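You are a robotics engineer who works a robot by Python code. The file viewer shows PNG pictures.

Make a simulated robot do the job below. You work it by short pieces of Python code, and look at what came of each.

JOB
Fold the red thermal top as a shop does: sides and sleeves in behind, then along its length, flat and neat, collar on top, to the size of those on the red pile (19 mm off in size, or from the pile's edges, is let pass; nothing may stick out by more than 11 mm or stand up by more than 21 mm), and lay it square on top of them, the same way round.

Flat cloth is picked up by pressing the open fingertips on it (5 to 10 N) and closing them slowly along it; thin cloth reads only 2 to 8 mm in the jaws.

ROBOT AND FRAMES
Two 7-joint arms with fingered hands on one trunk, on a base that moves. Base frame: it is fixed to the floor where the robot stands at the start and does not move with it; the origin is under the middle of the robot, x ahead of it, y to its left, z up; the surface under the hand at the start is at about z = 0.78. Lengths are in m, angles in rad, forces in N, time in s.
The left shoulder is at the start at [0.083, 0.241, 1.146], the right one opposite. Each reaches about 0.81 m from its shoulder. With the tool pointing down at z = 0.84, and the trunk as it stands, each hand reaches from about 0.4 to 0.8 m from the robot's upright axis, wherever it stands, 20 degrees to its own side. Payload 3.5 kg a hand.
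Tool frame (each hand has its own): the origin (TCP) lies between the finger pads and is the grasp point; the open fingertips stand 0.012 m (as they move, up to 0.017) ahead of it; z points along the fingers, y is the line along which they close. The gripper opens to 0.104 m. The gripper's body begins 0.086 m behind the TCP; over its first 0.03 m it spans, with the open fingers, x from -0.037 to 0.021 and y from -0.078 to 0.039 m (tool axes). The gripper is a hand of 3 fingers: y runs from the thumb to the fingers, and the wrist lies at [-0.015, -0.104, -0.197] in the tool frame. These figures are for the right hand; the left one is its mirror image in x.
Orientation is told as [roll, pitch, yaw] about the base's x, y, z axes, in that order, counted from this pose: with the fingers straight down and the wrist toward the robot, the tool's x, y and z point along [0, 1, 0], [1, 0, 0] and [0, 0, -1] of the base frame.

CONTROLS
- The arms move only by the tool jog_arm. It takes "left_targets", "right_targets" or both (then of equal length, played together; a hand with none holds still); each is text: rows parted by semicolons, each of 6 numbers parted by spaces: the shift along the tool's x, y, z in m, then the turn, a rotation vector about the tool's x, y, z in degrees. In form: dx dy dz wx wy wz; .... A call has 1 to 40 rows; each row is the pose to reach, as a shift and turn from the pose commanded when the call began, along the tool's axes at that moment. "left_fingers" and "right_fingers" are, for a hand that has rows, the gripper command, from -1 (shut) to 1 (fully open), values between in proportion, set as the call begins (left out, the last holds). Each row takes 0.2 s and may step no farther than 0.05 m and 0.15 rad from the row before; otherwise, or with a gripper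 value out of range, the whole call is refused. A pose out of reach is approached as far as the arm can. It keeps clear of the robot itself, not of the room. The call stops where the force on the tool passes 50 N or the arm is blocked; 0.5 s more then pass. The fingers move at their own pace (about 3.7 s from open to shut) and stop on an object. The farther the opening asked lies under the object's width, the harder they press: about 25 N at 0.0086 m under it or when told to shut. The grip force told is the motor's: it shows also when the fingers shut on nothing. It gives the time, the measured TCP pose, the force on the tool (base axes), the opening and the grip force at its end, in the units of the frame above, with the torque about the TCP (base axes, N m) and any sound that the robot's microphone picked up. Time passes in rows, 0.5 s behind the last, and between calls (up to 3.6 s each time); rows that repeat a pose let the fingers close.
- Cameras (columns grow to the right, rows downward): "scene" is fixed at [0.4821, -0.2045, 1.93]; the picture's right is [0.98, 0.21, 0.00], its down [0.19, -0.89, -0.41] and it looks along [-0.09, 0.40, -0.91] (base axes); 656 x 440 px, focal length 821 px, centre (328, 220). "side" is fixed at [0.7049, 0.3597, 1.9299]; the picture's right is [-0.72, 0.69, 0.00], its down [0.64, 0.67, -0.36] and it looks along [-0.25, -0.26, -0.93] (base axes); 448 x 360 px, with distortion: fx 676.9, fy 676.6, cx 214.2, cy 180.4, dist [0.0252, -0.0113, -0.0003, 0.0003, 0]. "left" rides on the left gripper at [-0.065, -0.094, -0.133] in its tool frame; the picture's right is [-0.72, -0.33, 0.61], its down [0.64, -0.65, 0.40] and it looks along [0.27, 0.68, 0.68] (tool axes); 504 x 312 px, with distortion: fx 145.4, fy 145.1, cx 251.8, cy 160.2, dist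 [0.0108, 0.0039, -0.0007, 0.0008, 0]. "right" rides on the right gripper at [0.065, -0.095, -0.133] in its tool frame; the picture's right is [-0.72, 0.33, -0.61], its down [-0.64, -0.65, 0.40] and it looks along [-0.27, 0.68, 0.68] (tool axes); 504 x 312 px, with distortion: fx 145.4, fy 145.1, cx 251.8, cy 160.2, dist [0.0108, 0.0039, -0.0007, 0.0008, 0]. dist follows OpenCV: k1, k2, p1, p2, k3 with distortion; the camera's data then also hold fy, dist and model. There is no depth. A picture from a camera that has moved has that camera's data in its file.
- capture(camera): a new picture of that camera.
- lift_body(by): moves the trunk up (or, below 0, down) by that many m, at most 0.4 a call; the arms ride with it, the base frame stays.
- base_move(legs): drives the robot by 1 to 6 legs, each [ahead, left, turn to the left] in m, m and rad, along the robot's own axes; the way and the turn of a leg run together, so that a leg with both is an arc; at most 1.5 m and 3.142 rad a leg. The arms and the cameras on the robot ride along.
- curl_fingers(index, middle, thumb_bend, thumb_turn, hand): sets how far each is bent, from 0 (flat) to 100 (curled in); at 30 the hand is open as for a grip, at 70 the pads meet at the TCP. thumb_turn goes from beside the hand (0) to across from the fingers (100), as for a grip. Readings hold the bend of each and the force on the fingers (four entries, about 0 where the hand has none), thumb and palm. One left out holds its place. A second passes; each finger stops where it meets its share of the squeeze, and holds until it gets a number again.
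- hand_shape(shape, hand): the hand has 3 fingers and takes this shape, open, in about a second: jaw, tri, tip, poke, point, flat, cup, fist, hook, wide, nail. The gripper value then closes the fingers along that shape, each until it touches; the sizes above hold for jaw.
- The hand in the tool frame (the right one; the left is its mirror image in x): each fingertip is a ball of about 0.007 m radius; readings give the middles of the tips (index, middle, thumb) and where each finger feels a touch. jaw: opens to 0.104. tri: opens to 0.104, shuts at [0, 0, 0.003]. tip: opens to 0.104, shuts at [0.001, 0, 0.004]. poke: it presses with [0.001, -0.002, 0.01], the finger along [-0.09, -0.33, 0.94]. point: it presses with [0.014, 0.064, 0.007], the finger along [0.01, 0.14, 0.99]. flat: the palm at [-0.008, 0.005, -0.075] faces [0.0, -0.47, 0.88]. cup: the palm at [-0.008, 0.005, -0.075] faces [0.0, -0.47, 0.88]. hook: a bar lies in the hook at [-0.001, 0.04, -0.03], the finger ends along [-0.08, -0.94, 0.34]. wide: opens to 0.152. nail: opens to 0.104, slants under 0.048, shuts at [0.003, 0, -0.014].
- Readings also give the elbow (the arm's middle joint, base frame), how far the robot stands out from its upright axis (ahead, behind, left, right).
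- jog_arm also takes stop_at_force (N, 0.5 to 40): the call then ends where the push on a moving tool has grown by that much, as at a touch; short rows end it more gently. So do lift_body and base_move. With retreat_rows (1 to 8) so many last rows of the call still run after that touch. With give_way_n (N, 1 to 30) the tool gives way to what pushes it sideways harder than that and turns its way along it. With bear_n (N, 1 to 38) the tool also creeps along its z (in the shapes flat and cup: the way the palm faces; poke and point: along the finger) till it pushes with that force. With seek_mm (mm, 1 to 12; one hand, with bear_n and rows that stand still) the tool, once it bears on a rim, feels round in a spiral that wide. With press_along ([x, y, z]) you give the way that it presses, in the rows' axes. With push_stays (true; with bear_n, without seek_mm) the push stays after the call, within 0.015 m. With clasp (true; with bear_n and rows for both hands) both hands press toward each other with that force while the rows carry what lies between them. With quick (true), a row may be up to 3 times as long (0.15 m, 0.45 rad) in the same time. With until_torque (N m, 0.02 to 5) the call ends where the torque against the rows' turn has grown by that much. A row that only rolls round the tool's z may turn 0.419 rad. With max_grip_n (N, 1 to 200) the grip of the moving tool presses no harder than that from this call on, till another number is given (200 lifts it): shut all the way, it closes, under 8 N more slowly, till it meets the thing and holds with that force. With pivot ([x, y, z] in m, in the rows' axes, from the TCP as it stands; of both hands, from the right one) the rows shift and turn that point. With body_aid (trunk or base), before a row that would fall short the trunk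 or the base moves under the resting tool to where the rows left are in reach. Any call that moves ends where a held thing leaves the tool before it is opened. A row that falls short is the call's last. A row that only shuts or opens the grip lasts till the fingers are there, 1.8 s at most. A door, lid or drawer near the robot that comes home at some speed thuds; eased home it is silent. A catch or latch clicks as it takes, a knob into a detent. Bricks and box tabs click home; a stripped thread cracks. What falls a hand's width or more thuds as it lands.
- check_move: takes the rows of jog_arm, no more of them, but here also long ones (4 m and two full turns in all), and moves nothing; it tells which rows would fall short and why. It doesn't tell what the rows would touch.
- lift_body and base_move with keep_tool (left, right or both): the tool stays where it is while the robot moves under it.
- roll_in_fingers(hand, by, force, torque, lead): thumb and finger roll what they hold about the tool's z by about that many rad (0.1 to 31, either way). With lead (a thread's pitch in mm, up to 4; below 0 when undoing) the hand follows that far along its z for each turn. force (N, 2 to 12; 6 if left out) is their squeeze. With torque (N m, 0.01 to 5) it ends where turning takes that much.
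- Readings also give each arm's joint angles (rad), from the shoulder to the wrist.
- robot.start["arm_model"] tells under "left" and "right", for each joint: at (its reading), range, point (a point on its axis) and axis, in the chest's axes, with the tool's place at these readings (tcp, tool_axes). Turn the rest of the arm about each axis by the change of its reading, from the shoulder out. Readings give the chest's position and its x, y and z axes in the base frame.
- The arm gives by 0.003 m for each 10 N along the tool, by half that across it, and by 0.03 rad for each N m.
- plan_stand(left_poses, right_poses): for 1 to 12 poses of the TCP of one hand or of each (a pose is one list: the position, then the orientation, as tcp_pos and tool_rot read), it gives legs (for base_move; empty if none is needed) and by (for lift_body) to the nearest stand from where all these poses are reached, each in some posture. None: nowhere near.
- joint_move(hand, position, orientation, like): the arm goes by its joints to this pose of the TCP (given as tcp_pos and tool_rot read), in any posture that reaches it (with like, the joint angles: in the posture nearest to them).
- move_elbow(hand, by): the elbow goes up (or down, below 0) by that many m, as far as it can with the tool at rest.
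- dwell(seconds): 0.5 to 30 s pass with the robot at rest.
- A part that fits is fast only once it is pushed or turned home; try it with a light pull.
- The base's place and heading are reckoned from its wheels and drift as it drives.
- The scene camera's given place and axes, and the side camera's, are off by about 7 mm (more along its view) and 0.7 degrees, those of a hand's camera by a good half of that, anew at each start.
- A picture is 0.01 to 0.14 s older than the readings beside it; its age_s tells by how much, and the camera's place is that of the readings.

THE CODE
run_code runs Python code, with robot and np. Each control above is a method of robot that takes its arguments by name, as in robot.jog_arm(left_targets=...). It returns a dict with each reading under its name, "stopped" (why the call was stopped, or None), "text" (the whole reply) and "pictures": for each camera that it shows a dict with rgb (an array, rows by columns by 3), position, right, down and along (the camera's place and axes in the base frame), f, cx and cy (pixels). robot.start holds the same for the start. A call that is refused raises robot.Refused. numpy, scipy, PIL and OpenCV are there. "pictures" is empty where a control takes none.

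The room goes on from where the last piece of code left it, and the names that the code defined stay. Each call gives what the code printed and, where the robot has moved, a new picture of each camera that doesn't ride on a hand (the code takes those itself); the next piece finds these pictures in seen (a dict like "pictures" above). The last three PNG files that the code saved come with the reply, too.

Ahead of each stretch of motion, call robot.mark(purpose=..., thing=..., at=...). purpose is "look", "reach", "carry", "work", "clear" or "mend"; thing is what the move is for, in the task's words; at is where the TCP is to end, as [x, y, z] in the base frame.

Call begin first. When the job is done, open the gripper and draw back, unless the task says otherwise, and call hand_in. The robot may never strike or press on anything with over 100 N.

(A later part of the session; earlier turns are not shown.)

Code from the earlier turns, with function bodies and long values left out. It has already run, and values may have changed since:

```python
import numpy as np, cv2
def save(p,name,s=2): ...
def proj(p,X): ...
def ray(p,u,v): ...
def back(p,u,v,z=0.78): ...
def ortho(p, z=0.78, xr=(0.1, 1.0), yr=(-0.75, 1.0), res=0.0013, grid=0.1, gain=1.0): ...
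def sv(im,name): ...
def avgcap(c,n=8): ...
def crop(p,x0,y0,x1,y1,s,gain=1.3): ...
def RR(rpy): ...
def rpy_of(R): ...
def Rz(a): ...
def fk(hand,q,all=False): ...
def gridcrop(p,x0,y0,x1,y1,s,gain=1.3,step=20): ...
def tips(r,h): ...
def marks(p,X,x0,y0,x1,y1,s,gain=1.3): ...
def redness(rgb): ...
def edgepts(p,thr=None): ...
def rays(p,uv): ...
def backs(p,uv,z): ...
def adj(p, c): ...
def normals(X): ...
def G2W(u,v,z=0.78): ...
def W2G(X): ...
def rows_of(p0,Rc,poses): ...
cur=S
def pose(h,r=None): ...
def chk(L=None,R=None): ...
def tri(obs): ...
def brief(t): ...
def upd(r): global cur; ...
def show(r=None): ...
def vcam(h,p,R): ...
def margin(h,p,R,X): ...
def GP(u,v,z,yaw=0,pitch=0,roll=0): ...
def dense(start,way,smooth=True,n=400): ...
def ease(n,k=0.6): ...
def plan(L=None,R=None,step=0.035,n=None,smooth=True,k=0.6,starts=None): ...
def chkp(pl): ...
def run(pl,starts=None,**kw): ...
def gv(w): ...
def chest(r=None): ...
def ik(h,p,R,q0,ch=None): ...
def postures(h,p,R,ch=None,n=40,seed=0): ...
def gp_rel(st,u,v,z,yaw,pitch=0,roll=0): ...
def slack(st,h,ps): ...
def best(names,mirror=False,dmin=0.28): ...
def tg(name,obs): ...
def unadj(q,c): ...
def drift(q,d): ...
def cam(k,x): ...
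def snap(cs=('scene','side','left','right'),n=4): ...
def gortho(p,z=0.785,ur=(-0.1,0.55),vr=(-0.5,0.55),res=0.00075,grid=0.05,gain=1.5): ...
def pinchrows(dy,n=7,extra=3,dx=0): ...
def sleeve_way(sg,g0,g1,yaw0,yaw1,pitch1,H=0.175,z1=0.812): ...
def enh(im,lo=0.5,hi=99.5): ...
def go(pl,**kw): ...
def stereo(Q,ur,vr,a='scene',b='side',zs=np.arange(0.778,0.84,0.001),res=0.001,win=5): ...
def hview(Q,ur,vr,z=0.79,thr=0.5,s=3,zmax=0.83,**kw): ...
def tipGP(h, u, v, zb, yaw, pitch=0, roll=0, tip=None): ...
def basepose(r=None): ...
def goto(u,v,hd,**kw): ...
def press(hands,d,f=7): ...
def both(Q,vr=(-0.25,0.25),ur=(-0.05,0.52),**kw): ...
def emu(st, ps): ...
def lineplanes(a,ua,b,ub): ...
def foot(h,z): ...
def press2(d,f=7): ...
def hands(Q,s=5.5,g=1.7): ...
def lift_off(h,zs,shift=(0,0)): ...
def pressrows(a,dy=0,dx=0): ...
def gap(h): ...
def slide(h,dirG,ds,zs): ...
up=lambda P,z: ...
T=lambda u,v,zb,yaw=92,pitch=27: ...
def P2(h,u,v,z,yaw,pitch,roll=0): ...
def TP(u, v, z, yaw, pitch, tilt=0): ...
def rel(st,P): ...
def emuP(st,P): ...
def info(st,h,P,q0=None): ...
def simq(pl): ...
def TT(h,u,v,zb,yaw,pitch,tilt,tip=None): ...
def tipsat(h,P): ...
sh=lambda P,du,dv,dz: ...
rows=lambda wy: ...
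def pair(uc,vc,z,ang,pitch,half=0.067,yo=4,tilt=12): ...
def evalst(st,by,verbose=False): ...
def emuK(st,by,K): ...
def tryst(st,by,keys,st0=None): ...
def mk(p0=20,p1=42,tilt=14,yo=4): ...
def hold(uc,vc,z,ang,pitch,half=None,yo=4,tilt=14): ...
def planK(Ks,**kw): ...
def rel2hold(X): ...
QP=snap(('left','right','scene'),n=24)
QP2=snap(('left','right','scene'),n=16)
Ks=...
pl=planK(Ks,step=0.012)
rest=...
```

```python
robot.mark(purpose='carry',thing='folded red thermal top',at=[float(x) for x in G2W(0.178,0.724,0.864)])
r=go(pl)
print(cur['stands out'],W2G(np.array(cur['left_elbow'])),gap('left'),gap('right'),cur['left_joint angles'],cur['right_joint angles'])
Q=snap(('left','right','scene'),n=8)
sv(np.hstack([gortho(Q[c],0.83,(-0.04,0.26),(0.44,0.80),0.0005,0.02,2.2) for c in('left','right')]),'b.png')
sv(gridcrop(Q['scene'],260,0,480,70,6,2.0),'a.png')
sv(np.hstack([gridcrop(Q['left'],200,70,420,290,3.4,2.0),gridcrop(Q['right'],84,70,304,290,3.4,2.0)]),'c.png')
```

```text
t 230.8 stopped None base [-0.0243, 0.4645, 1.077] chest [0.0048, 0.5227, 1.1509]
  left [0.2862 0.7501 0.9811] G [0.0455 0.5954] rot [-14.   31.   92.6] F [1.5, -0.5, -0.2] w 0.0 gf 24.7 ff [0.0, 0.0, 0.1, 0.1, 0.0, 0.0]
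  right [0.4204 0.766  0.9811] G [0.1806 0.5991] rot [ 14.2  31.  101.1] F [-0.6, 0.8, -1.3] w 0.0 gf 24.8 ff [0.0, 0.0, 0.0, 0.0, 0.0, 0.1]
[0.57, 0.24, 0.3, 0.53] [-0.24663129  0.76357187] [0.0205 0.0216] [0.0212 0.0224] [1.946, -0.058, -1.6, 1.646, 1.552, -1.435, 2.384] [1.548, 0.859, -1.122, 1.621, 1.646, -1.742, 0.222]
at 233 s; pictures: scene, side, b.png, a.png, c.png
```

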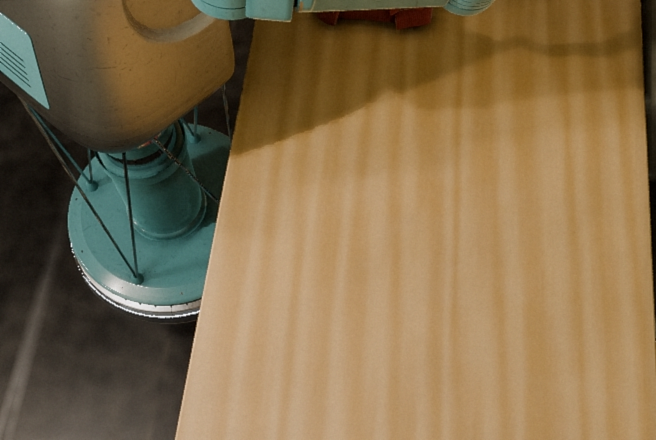

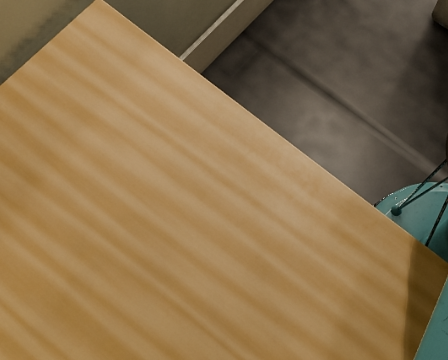

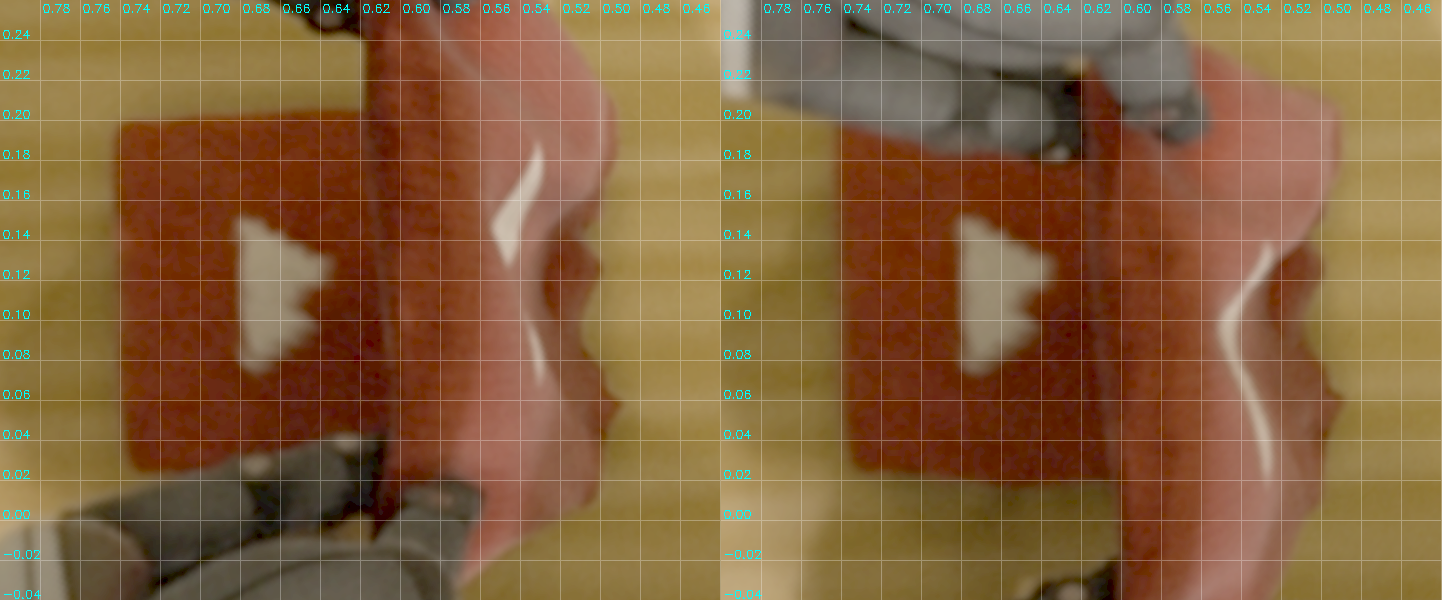

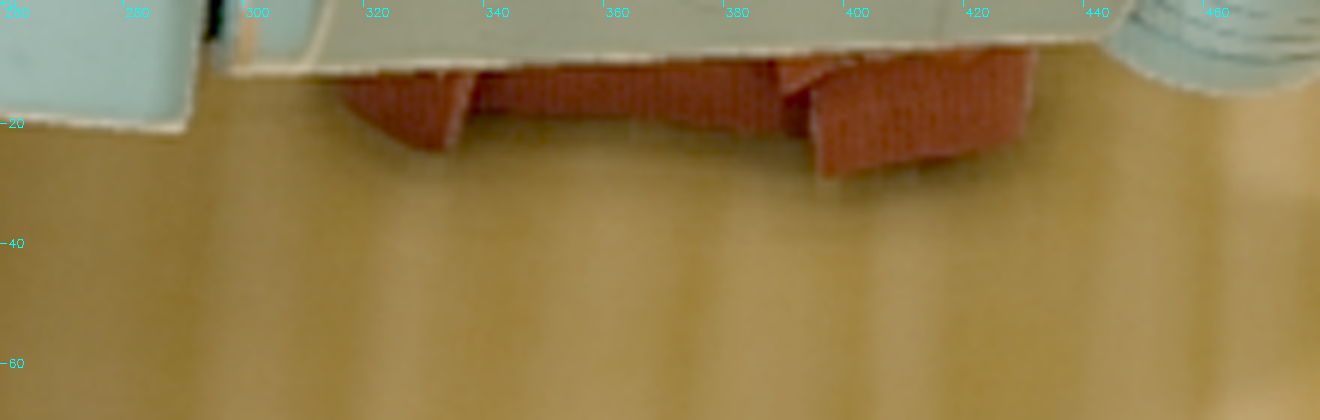

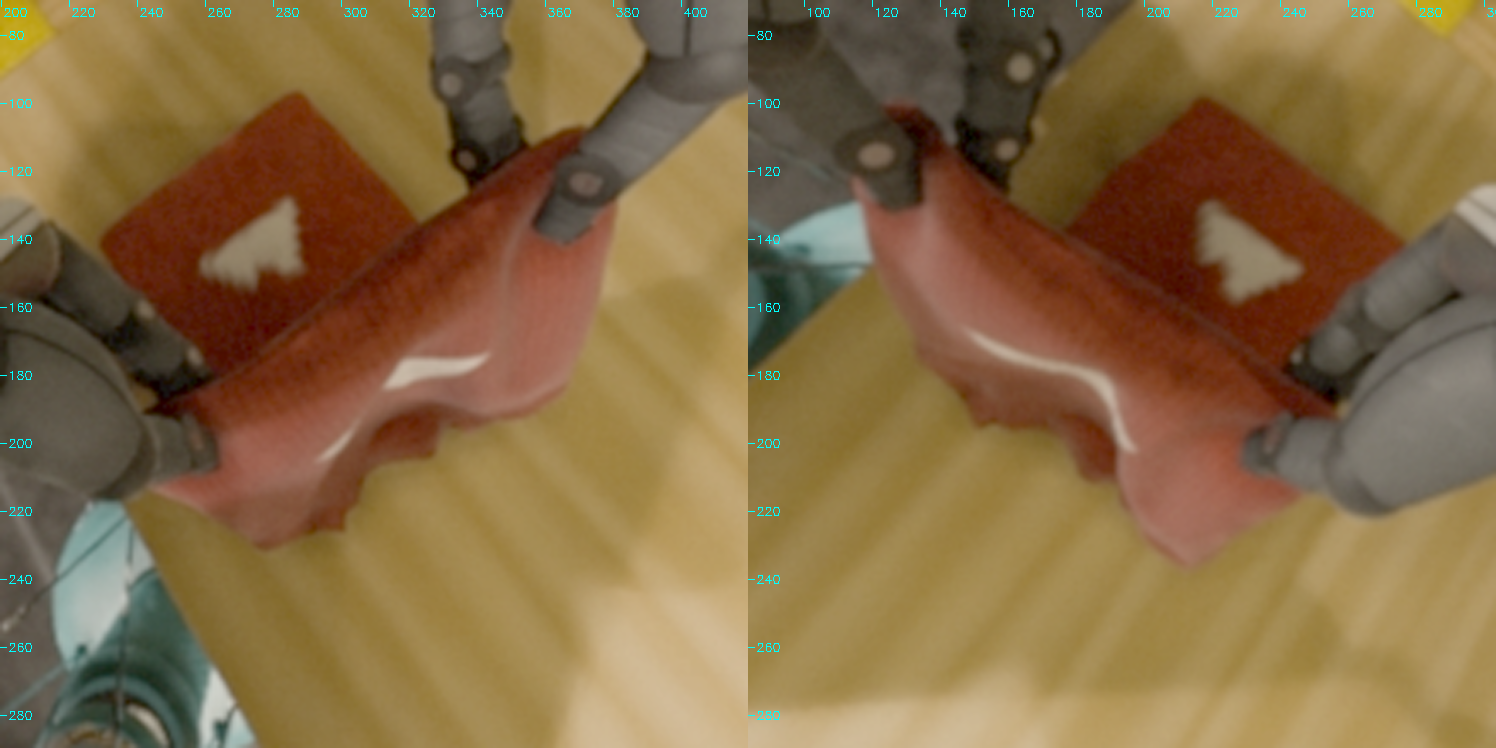

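```python
sv(np.hstack([gridcrop(Q['left'],265,170,375,240,7,3.0),gridcrop(Q['right'],125,170,235,240,7,3.0)]),'a.png')
for nm,px in(('Rflap in',(397,29)),('Rflap out',(430,22)),('Lflap in',(333,24.5)),('L out',(316,15)),('hem mid',(365,19)),('collar R',(390,15))):
    print(nm,[ (z,W2G(back(Q['scene'],*px,z)).round(3).tolist()) for z in(0.78,0.80,0.82)])
for obs in([(Q['scene'],(397,29)),(Q['left'],(327,203)),(Q['right'],(192,211))],[(Q['left'],(300.5,225)),(Q['right'],(150,194))],[(Q['scene'],(333,24.5)),(Q['left'],(300.5,225)),(Q['right'],(150,194))]):
    X,e=tri(obs); print(W2G(X).round(4),X[2],e)
```

```text
Rflap in [(0.78, [0.171, 0.499]), (0.8, [0.171, 0.483]), (0.82, [0.171, 0.468])]
Rflap out [(0.78, [0.226, 0.52]), (0.8, [0.225, 0.505]), (0.82, [0.224, 0.489])]
Lflap in [(0.78, [0.062, 0.495]), (0.8, [0.063, 0.48]), (0.82, [0.065, 0.464])]
L out [(0.78, [0.03, 0.511]), (0.8, [0.032, 0.496]), (0.82, [0.035, 0.48])]
hem mid [(0.78, [0.115, 0.513]), (0.8, [0.116, 0.497]), (0.82, [0.116, 0.482])]
collar R [(0.78, [0.157, 0.527]), (0.8, [0.157, 0.511]), (0.82, [0.157, 0.495])]
[0.1486 0.4926] 0.7847 [array([-13.4,  -0.2]), array([ 3.9, -4.9]), array([2.2, 3.7])]
[0.0592 0.4917] 0.8356 [array([0.1, 0.2]), array([ 0.2, -0.2])]
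[0.0568 0.4808] 0.8018 [array([-3.8, -1.7]), array([0.1, 0.6]), array([3.2, 2. ])]
at 233 s; pictures: a.png
```

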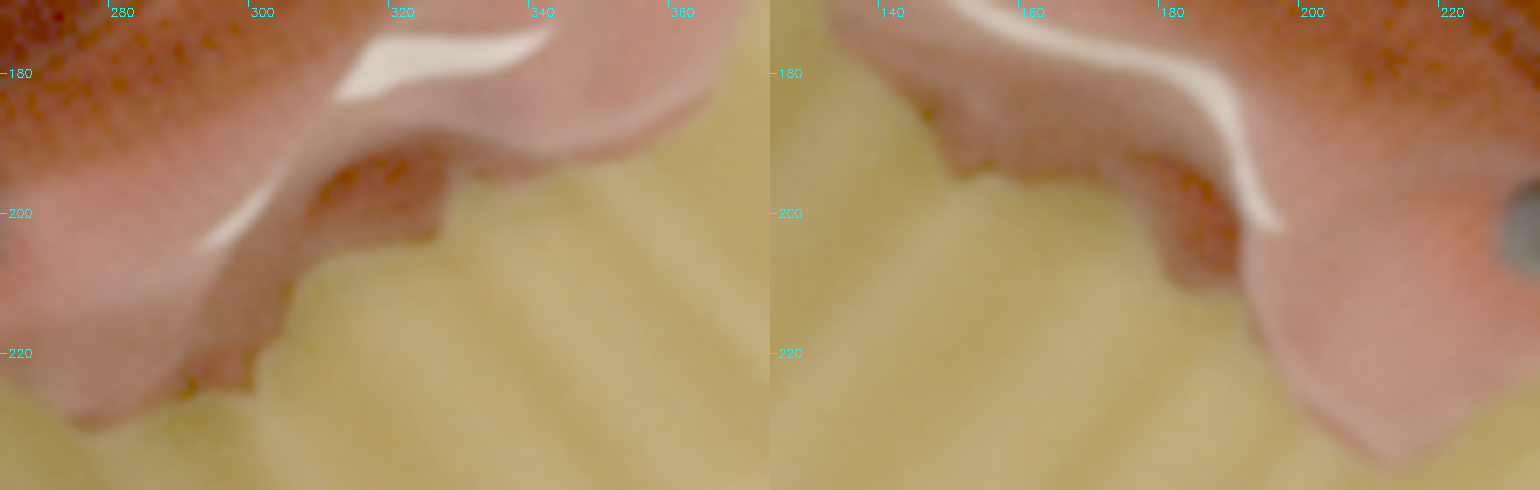

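```python
Ks=[hold(0.110,0.642,0.957,91.6,35),hold(0.108,0.680,0.930,91.6,38)]
pl=planK(Ks,step=0.009); print(len(pl['left']))
r=go(pl)
print(W2G(np.array(cur['left_elbow'])),gap('left'),gap('right'))
Q=snap(('left','right','scene'),n=8)
sv(np.hstack([gortho(Q[c],0.835,(-0.04,0.26),(0.44,0.80),0.0005,0.02,2.2) for c in('left','right')]),'b.png')
sv(gridcrop(Q['scene'],260,0,480,50,6,2.4),'a.png')
sv(np.hstack([gridcrop(Q['left'],200,70,420,290,3.4,2.0),gridcrop(Q['right'],84,70,304,290,3.4,2.0)]),'c.png')
```

```text
11
t 239.7 stopped None base [-0.0243, 0.4645, 1.077] chest [0.0049, 0.5228, 1.1508]
  left [0.2733 0.8317 0.9294] G [0.0401 0.6779] rot [-14.   38.2  92.9] F [1.6, -1.1, -0.7] w 0.0 gf 25.2 ff [0.1, 0.0, 0.0, 0.0, 0.0, 0.0]
  right [0.4087 0.8477 0.9297] G [0.1764 0.6815] rot [ 14.   37.9 100.6] F [-1.2, 0.9, -2.8] w 0.0 gf 25.3 ff [0.1, 0.0, 0.1, 0.0, 0.0, 0.0]
[-0.28745038  0.80043381] [0.0205 0.0216] [0.0212 0.0224]
at 242 s; pictures: scene, side, b.png, a.png, c.png
```

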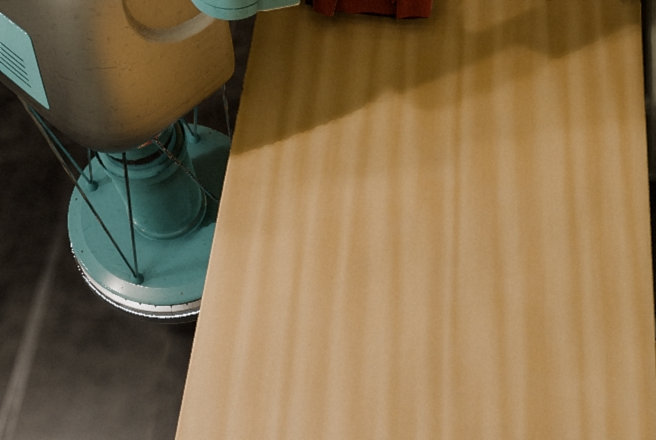

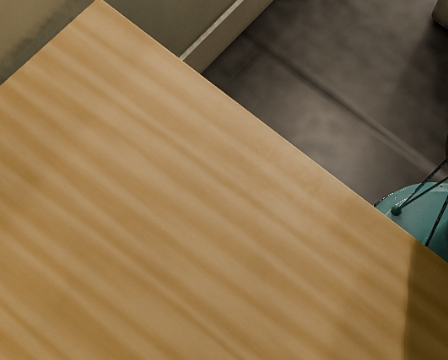

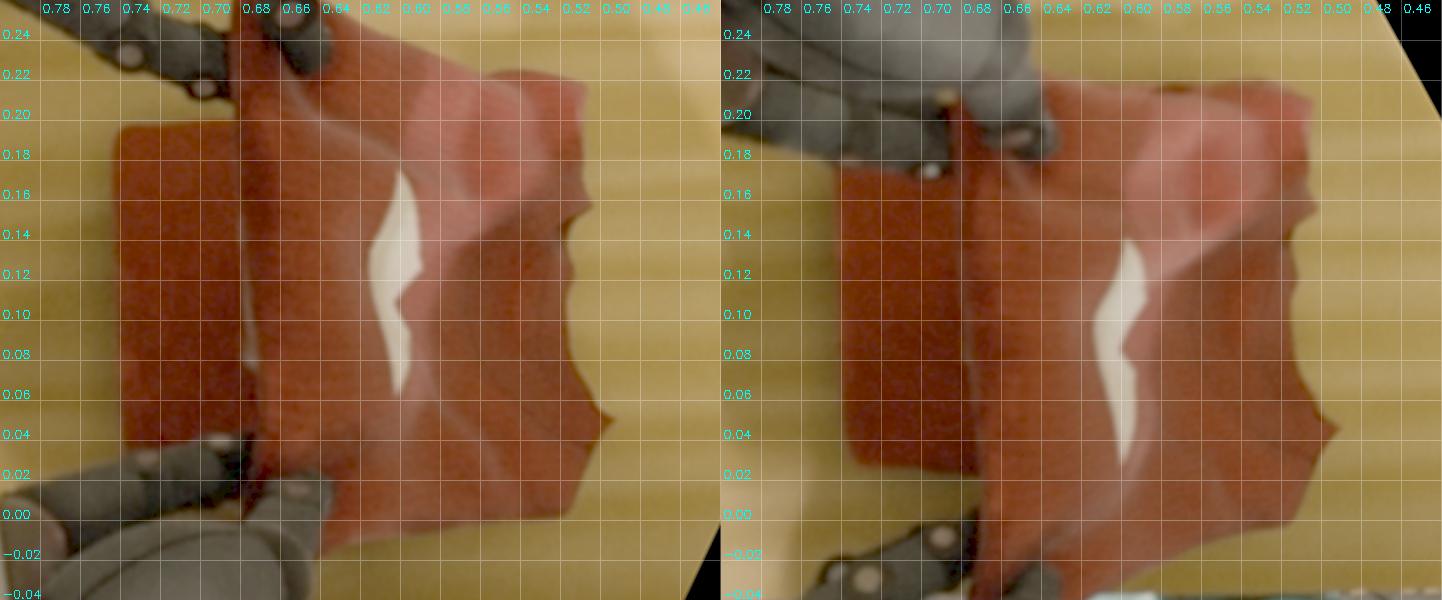

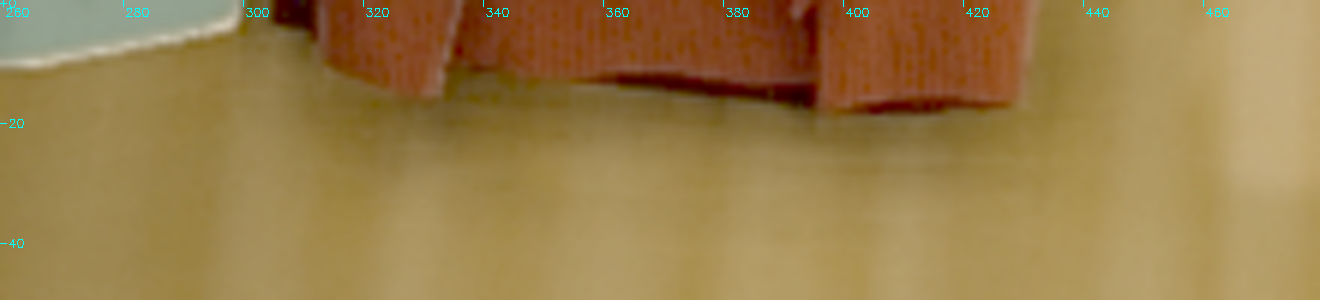

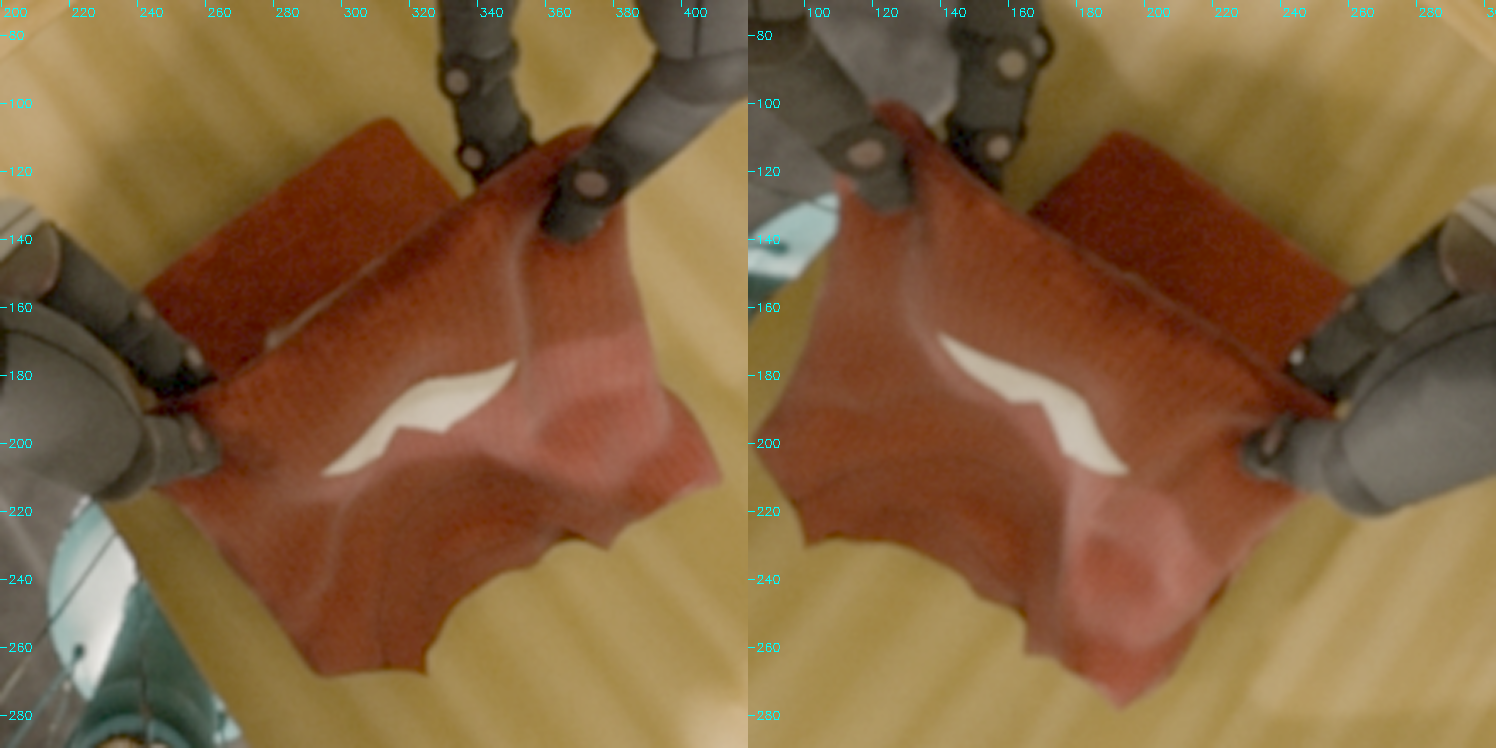

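```python
Q=snap(('left','right','scene'),n=20)
sv(np.hstack([gridcrop(Q['left'],330,150,420,240,8,2.0),gridcrop(Q['right'],150,195,240,285,8,2.0)]),'a.png')
sv(gridcrop(Q['scene'],295,0,445,30,10,2.4),'b.png')
for nm,obs in(('collar tip L',[(Q['left'],(325,267.5)),(Q['right'],(100.5,230))]),('collar tip R',[(Q['left'],(379,231)),(Q['right'],(165,262.5))]),('hem corner R',[(Q['left'],(411.5,211)),(Q['right'],(194,277.5))]),('shoulder L',[(Q['left'],(294,267.5)),(Q['right'],(86,196))]),('print R',[(Q['left'],(351.5,175.5)),(Q['right'],(195,208.5))]),('print L',[(Q['left'],(294,209)),(Q['right'],(139,168))])):
    X,e=tri(obs); print(nm,W2G(X).round(4),X[2],e)
for nm,px in(('Rflap in',(396,17)),('Rflap out',(429.5,16)),('Lflap in',(332,15.5)),('L out',(313.5,10)),('hem mid',(370,12)),('collar R',(392,3))):
    print(nm,[ (z,W2G(back(Q['scene'],*px,z)).round(3).tolist()) for z in(0.79,0.81,0.83)])
```

```text
collar tip L [0.0523 0.5062] 0.8532 [array([0.3, 0.4]), array([ 0.5, -0.4])]
collar tip R [0.1557 0.5092] 0.8444 [array([0.5, 0.5]), array([ 0.4, -0.6])]
hem corner R [0.2046 0.5226] 0.8578 [array([0.1, 0.1]), array([ 0.1, -0.2])]
shoulder L [0.0128 0.5392] 0.8655 [array([-0.6, -1.1]), array([-1.3,  0.9])]
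print R [0.1423 0.6298] 0.9224 [array([0.4, 0.4]), array([ 0.3, -0.5])]
print L [0.0653 0.6301] 0.9198 [array([0.2, 0.3]), array([ 0.3, -0.3])]
Rflap in [(0.79, [0.167, 0.516]), (0.81, [0.167, 0.5]), (0.83, [0.167, 0.484])]
Rflap out [(0.79, [0.224, 0.525]), (0.81, [0.223, 0.509]), (0.83, [0.221, 0.493])]
Lflap in [(0.79, [0.059, 0.506]), (0.81, [0.06, 0.49]), (0.83, [0.062, 0.475])]
L out [(0.79, [0.026, 0.513]), (0.81, [0.028, 0.498]), (0.83, [0.03, 0.482])]
hem mid [(0.79, [0.122, 0.521]), (0.81, [0.123, 0.505]), (0.83, [0.123, 0.489])]
collar R [(0.79, [0.158, 0.545]), (0.81, [0.158, 0.528]), (0.83, [0.158, 0.512])]
at 252 s; pictures: a.png, b.png
```

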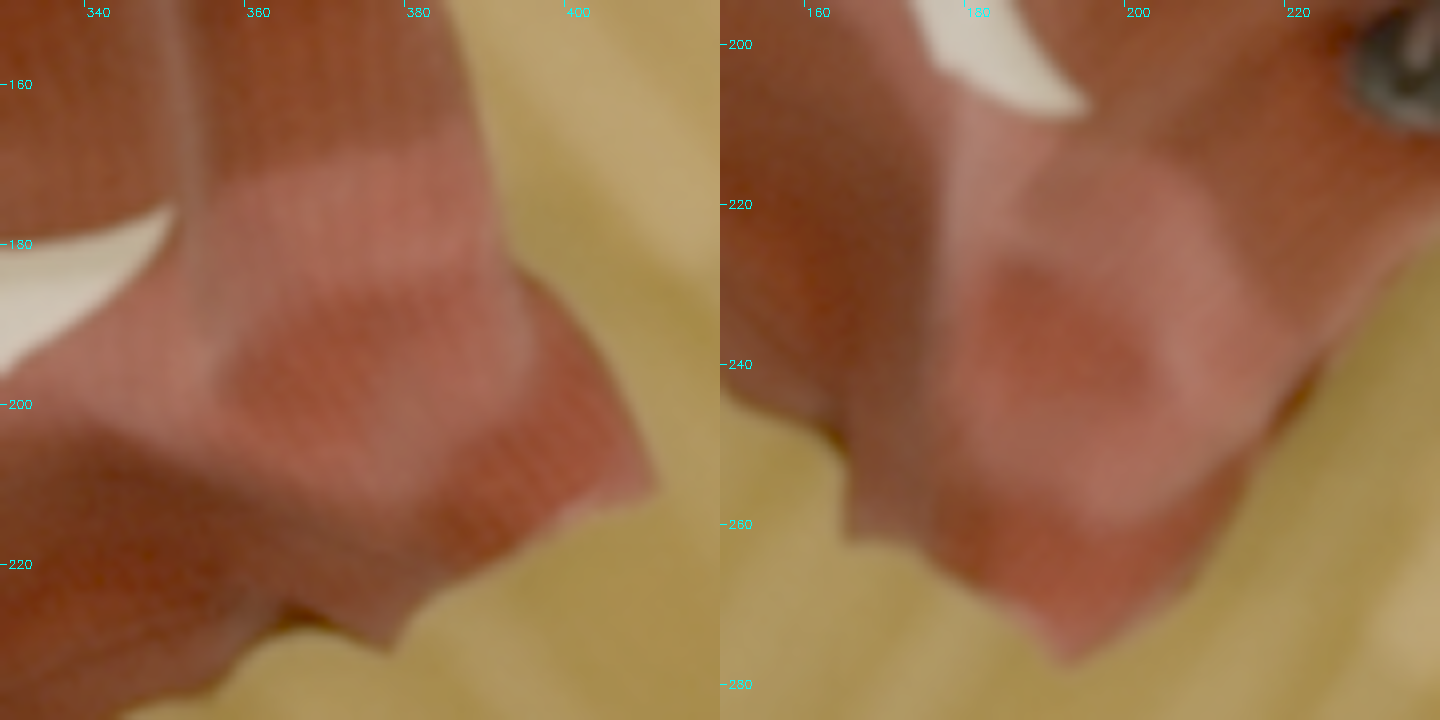

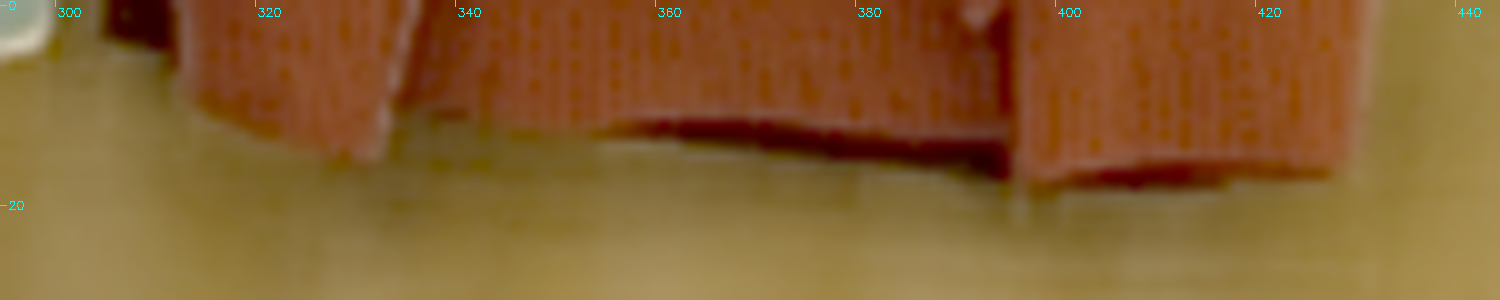

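```python
Ks=[hold(0.104,0.637,0.971,91.0,34),hold(0.095,0.598,1.005,90.0,29),hold(0.092,0.588,1.014,89.5,28)]
pl=planK(Ks,step=0.011); print(len(pl['left']))
robot.mark(purpose='mend',thing='hem of the folded red thermal top',at=[float(x) for x in Ks[-1]['right'][0]])
r=go(pl)
print(W2G(np.array(cur['left_elbow'])),gap('left'),gap('right'))
Q=snap(('left','right','scene'),n=4)
sv(np.hstack([gortho(Q[c],0.83,(-0.04,0.26),(0.44,0.80),0.0005,0.02,2.2) for c in('left','right')]),'b.png')
sv(gridcrop(Q['scene'],285,0,455,40,8,2.4),'a.png')
```

```text
12
t 254.8 stopped None base [-0.0243, 0.4645, 1.077] chest [0.005, 0.5227, 1.1513]
  left [0.2652 0.7406 1.0139] G [0.0237 0.5879] rot [-13.9  28.1  90.9] F [1.3, -0.2, -0.5] w 0.0 gf 24.7 ff [0.0, 0.1, 0.1, 0.0, 0.0, 0.0]
  right [0.4005 0.7531 1.0144] G [0.1596 0.588 ] rot [13.9 28.1 98.5] F [-1.1, 2.4, -2.2] w 0.0 gf 25.5 ff [0.0, 0.1, 0.1, 0.0, 0.0, 0.0]
[-0.25658992  0.76448062] [0.0205 0.0216] [0.0212 0.0224]
at 255 s; pictures: scene, side, b.png, a.png
```

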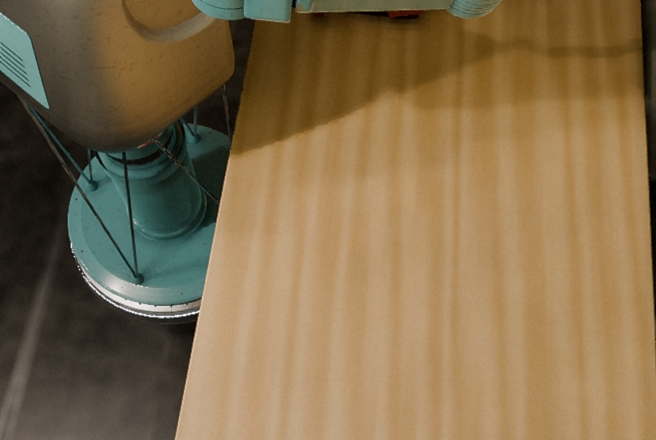

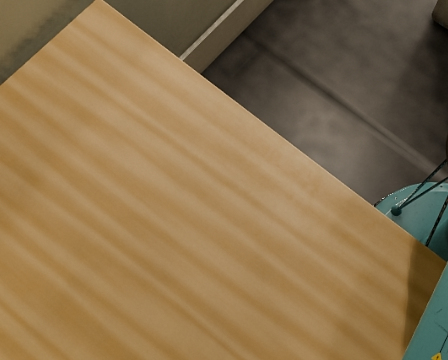

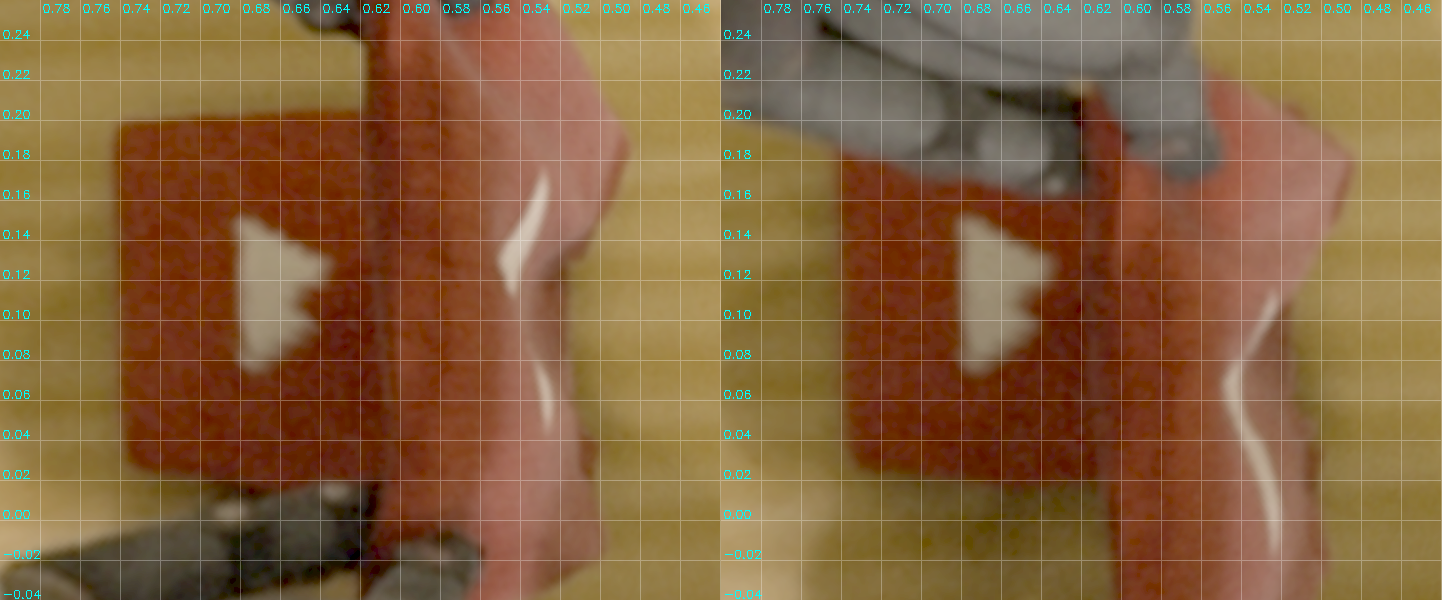

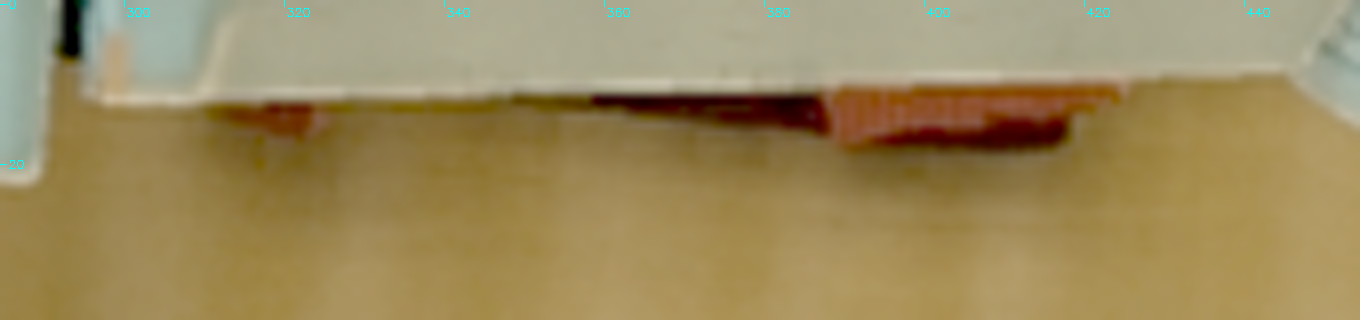

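```python
Ks=[hold(0.093,0.604,1.0165,89.3,28.5),hold(0.109,0.613,1.002,91,30),hold(0.120,0.628,0.985,92,32.5),hold(0.120,0.664,0.951,92.5,36.5),hold(0.118,0.688,0.920,92.5,39.5)]
pl=planK(Ks,step=0.009,k=0.4); print(len(pl['left']))
robot.mark(purpose='carry',thing='folded red thermal top',at=[float(x) for x in G2W(0.178,0.724,0.864)])
r=go(pl)
print(W2G(np.array(cur['left_elbow'])),gap('left'),gap('right'))
Q=snap(('left','right','scene'),n=4)
sv(np.hstack([gortho(Q[c],0.85,(-0.04,0.26),(0.44,0.80),0.0005,0.02,2.2) for c in('left','right')]),'b.png')
sv(gridcrop(Q['scene'],285,0,455,40,8,2.4),'a.png')
sv(np.hstack([gridcrop(Q['left'],220,90,440,310,3.4,2.0),gridcrop(Q['right'],64,90,284,310,3.4,2.0)]),'c.png')
```

```text
18
t 259.2 stopped None base [-0.0243, 0.4645, 1.077] chest [0.005, 0.5226, 1.1509]
  left [0.2832 0.8405 0.9207] G [0.0507 0.6857] rot [-14.5  38.9  93.2] F [1.1, -0.9, -0.3] w 0.0 gf 24.7 ff [0.0, 0.1, 0.0, 0.0, 0.0, 0.0]
  right [0.4173 0.858  0.9198] G [0.1859 0.691 ] rot [ 14.2  39.4 101.7] F [-1.5, 1.7, -1.9] w 0.0 gf 25.1 ff [0.0, 0.0, 0.0, 0.0, 0.0, 0.1]
[-0.28174783  0.79690097] [0.0208 0.0213] [0.0212 0.0224]
at 260 s; pictures: scene, side, b.png, a.png, c.png
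```

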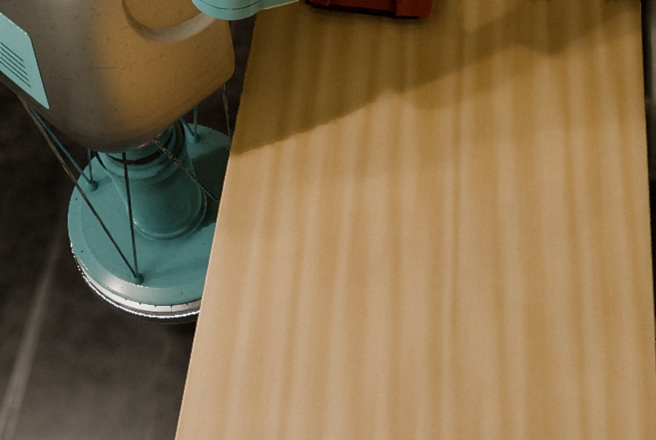

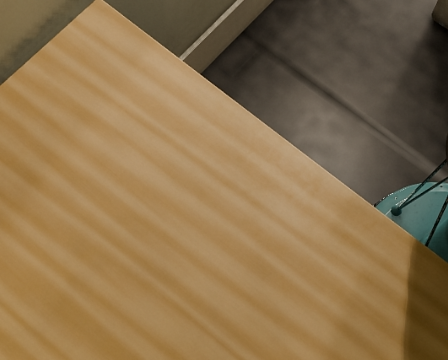

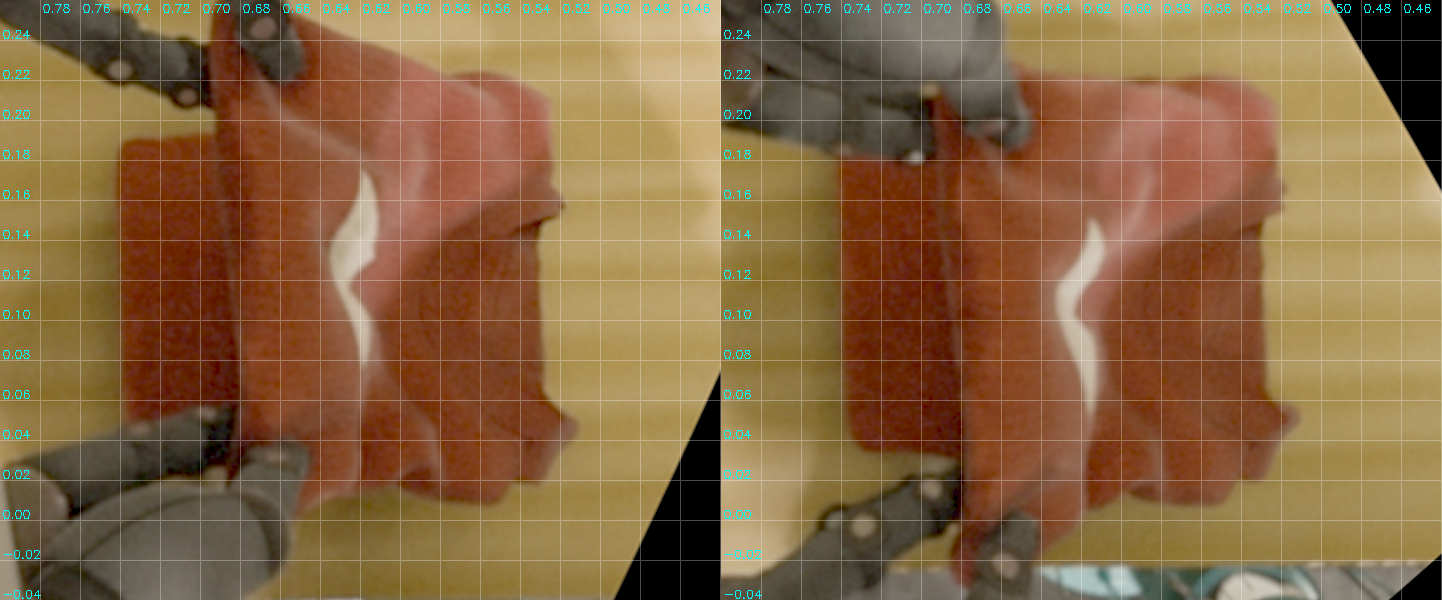

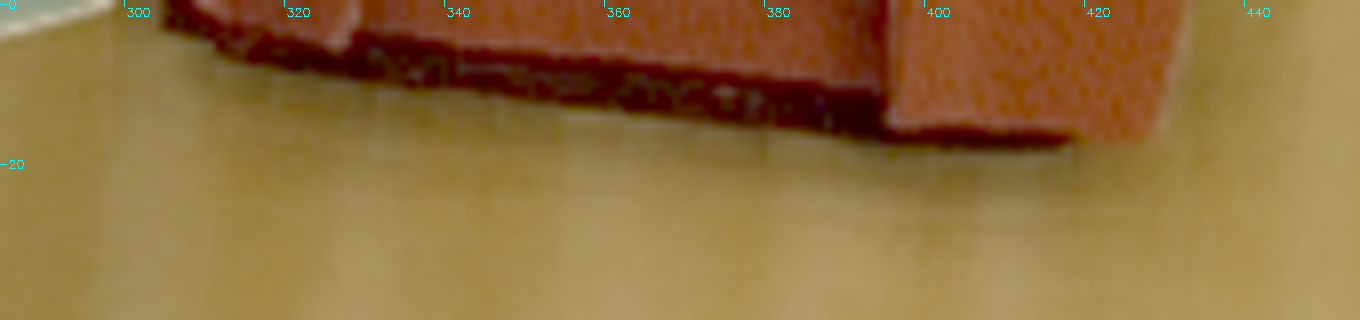

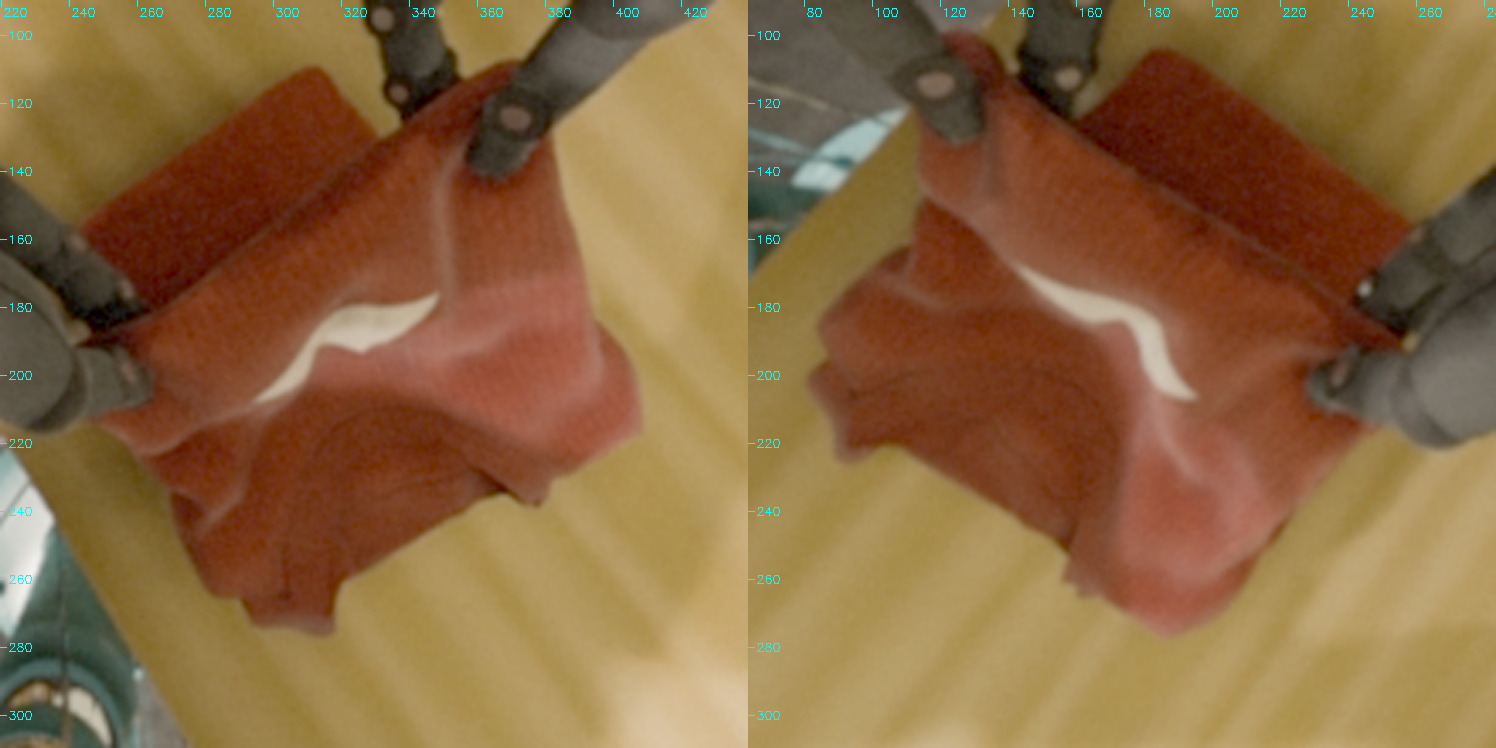

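```python
Q=snap(('left','right','scene'),n=12)
sv(np.hstack([gridcrop(Q['left'],260,160,420,290,5,2.3),gridcrop(Q['right'],70,160,230,290,5,2.3)]),'a.png')
for nm,obs in(('tip L',[(Q['left'],(317,275.5)),(Q['right'],(91.5,225))]),('collar tip R',[(Q['left'],(378.5,237.5)),(Q['right'],(156.5,260))]),('shoulder R',[(Q['left'],(408,215)),(Q['right'],(188,276.5))]),('shoulder L',[(Q['left'],(282,263)),(Q['right'],(84,186))]),('corner L',[(Q['left'],(295,273)),(Q['right'],(81,201))])):
    X,e=tri(obs); print(nm,W2G(X).round(4),X[2],e)
for nm,px in(('Rflap in',(396,15.5)),('Rflap out',(429,17)),('Lflap in',(327,6)),('L out',(309,2)),('hem mid',(370,8)),('pile near',(305,3.5)),('pile near low',(311.5,7)),('pile far low',(418,17.5))):
    print(nm,[ (z,W2G(back(Q['scene'],*px,z)).round(3).tolist()) for z in(0.785,0.80,0.82)])
```

```text
tip L [0.0457 0.4992] 0.8344 [array([0.2, 0.3]), array([ 0.3, -0.2])]
collar tip R [0.1558 0.5252] 0.858 [array([-0.4, -0.3]), array([-0.3,  0.4])]
shoulder R [0.2075 0.5318] 0.8576 [array([0.7, 0.5]), array([ 0.3, -0.7])]
shoulder L [0.0105 0.552 ] 0.8514 [array([0.8, 1.2]), array([ 1.4, -1.2])]
corner L [0.0194 0.5294] 0.8487 [array([0. , 0.1]), array([ 0.1, -0.1])]
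Rflap in [(0.785, [0.167, 0.523]), (0.8, [0.167, 0.511]), (0.82, [0.167, 0.495])]
Rflap out [(0.785, [0.223, 0.527]), (0.8, [0.222, 0.515]), (0.82, [0.221, 0.499])]
Lflap in [(0.785, [0.047, 0.529]), (0.8, [0.049, 0.517]), (0.82, [0.051, 0.501])]
L out [(0.785, [0.015, 0.533]), (0.8, [0.017, 0.521]), (0.82, [0.02, 0.505])]
hem mid [(0.785, [0.121, 0.533]), (0.8, [0.122, 0.521]), (0.82, [0.122, 0.505])]
pile near [(0.785, [0.009, 0.529]), (0.8, [0.011, 0.517]), (0.82, [0.013, 0.501])]
pile near low [(0.785, [0.021, 0.523]), (0.8, [0.023, 0.511]), (0.82, [0.025, 0.496])]
pile far low [(0.785, [0.205, 0.523]), (0.8, [0.204, 0.511]), (0.82, [0.203, 0.496])]
at 261 s; pictures: a.png
```

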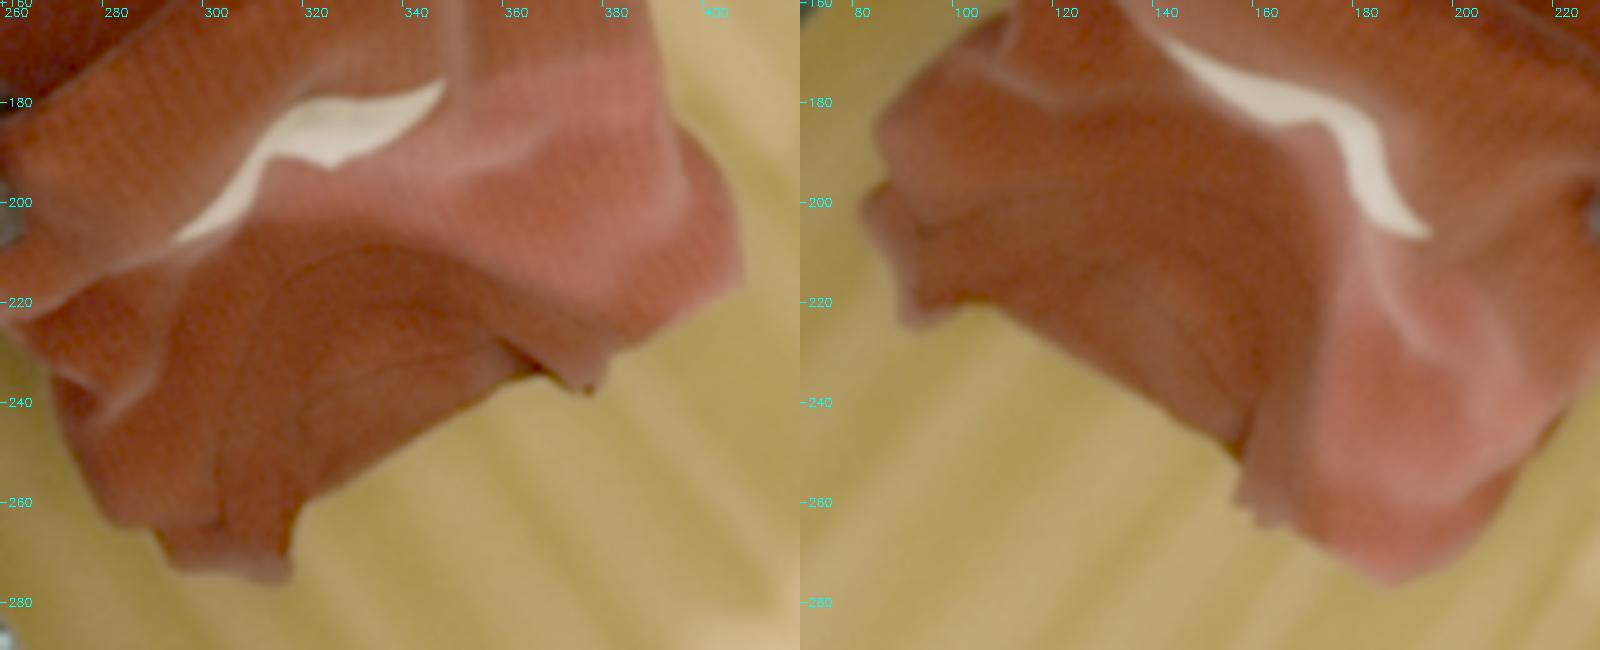

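```python
Ks=[hold(0.105,0.645,0.974,91,35),hold(0.092,0.604,1.015,89.5,29.5),hold(0.103,0.582,1.019,90,27.5),hold(0.119,0.570,1.009,91,27),hold(0.121,0.584,0.988,91,29.5),hold(0.119,0.630,0.965,91,34),hold(0.116,0.676,0.934,91,38)]
pl=planK(Ks,step=0.010,k=0.4); print(len(pl['left']))
robot.mark(purpose='mend',thing='collar half of the folded red thermal top',at=[float(x) for x in Ks[-1]['right'][0]])
r=go(pl)
print(W2G(np.array(cur['left_elbow'])),gap('left'),gap('right'))
Q=snap(('left','right','scene'),n=6)
sv(np.hstack([gortho(Q[c],0.85,(-0.04,0.26),(0.44,0.80),0.0005,0.02,2.2) for c in('left','right')]),'b.png')
sv(gridcrop(Q['scene'],285,0,455,40,8,2.4),'a.png')
sv(np.hstack([gridcrop(Q['left'],260,160,420,290,5,2.3),gridcrop(Q['right'],70,160,230,290,5,2.3)]),'c.png')
```

```text
32
t 268.0 stopped None base [-0.0243, 0.4645, 1.077] chest [0.0049, 0.5229, 1.1506]
  left [0.2816 0.8294 0.9338] G [0.0481 0.6748] rot [-13.8  38.3  92.5] F [1.6, -0.8, -0.3] w 0.0 gf 24.8 ff [0.0, 0.0, 0.0, 0.0, 0.1, 0.0]
  right [0.4162 0.8443 0.9344] G [0.1835 0.6774] rot [ 13.9  37.7 100.5] F [-1.2, 1.3, -1.6] w 0.0 gf 25.0 ff [0.1, 0.1, 0.1, 0.1, 0.0, 0.0]
[-0.27894199  0.79463662] [0.0208 0.0213] [0.0212 0.0224]
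at 270 s; pictures: scene, side, b.png, a.png, c.png
```

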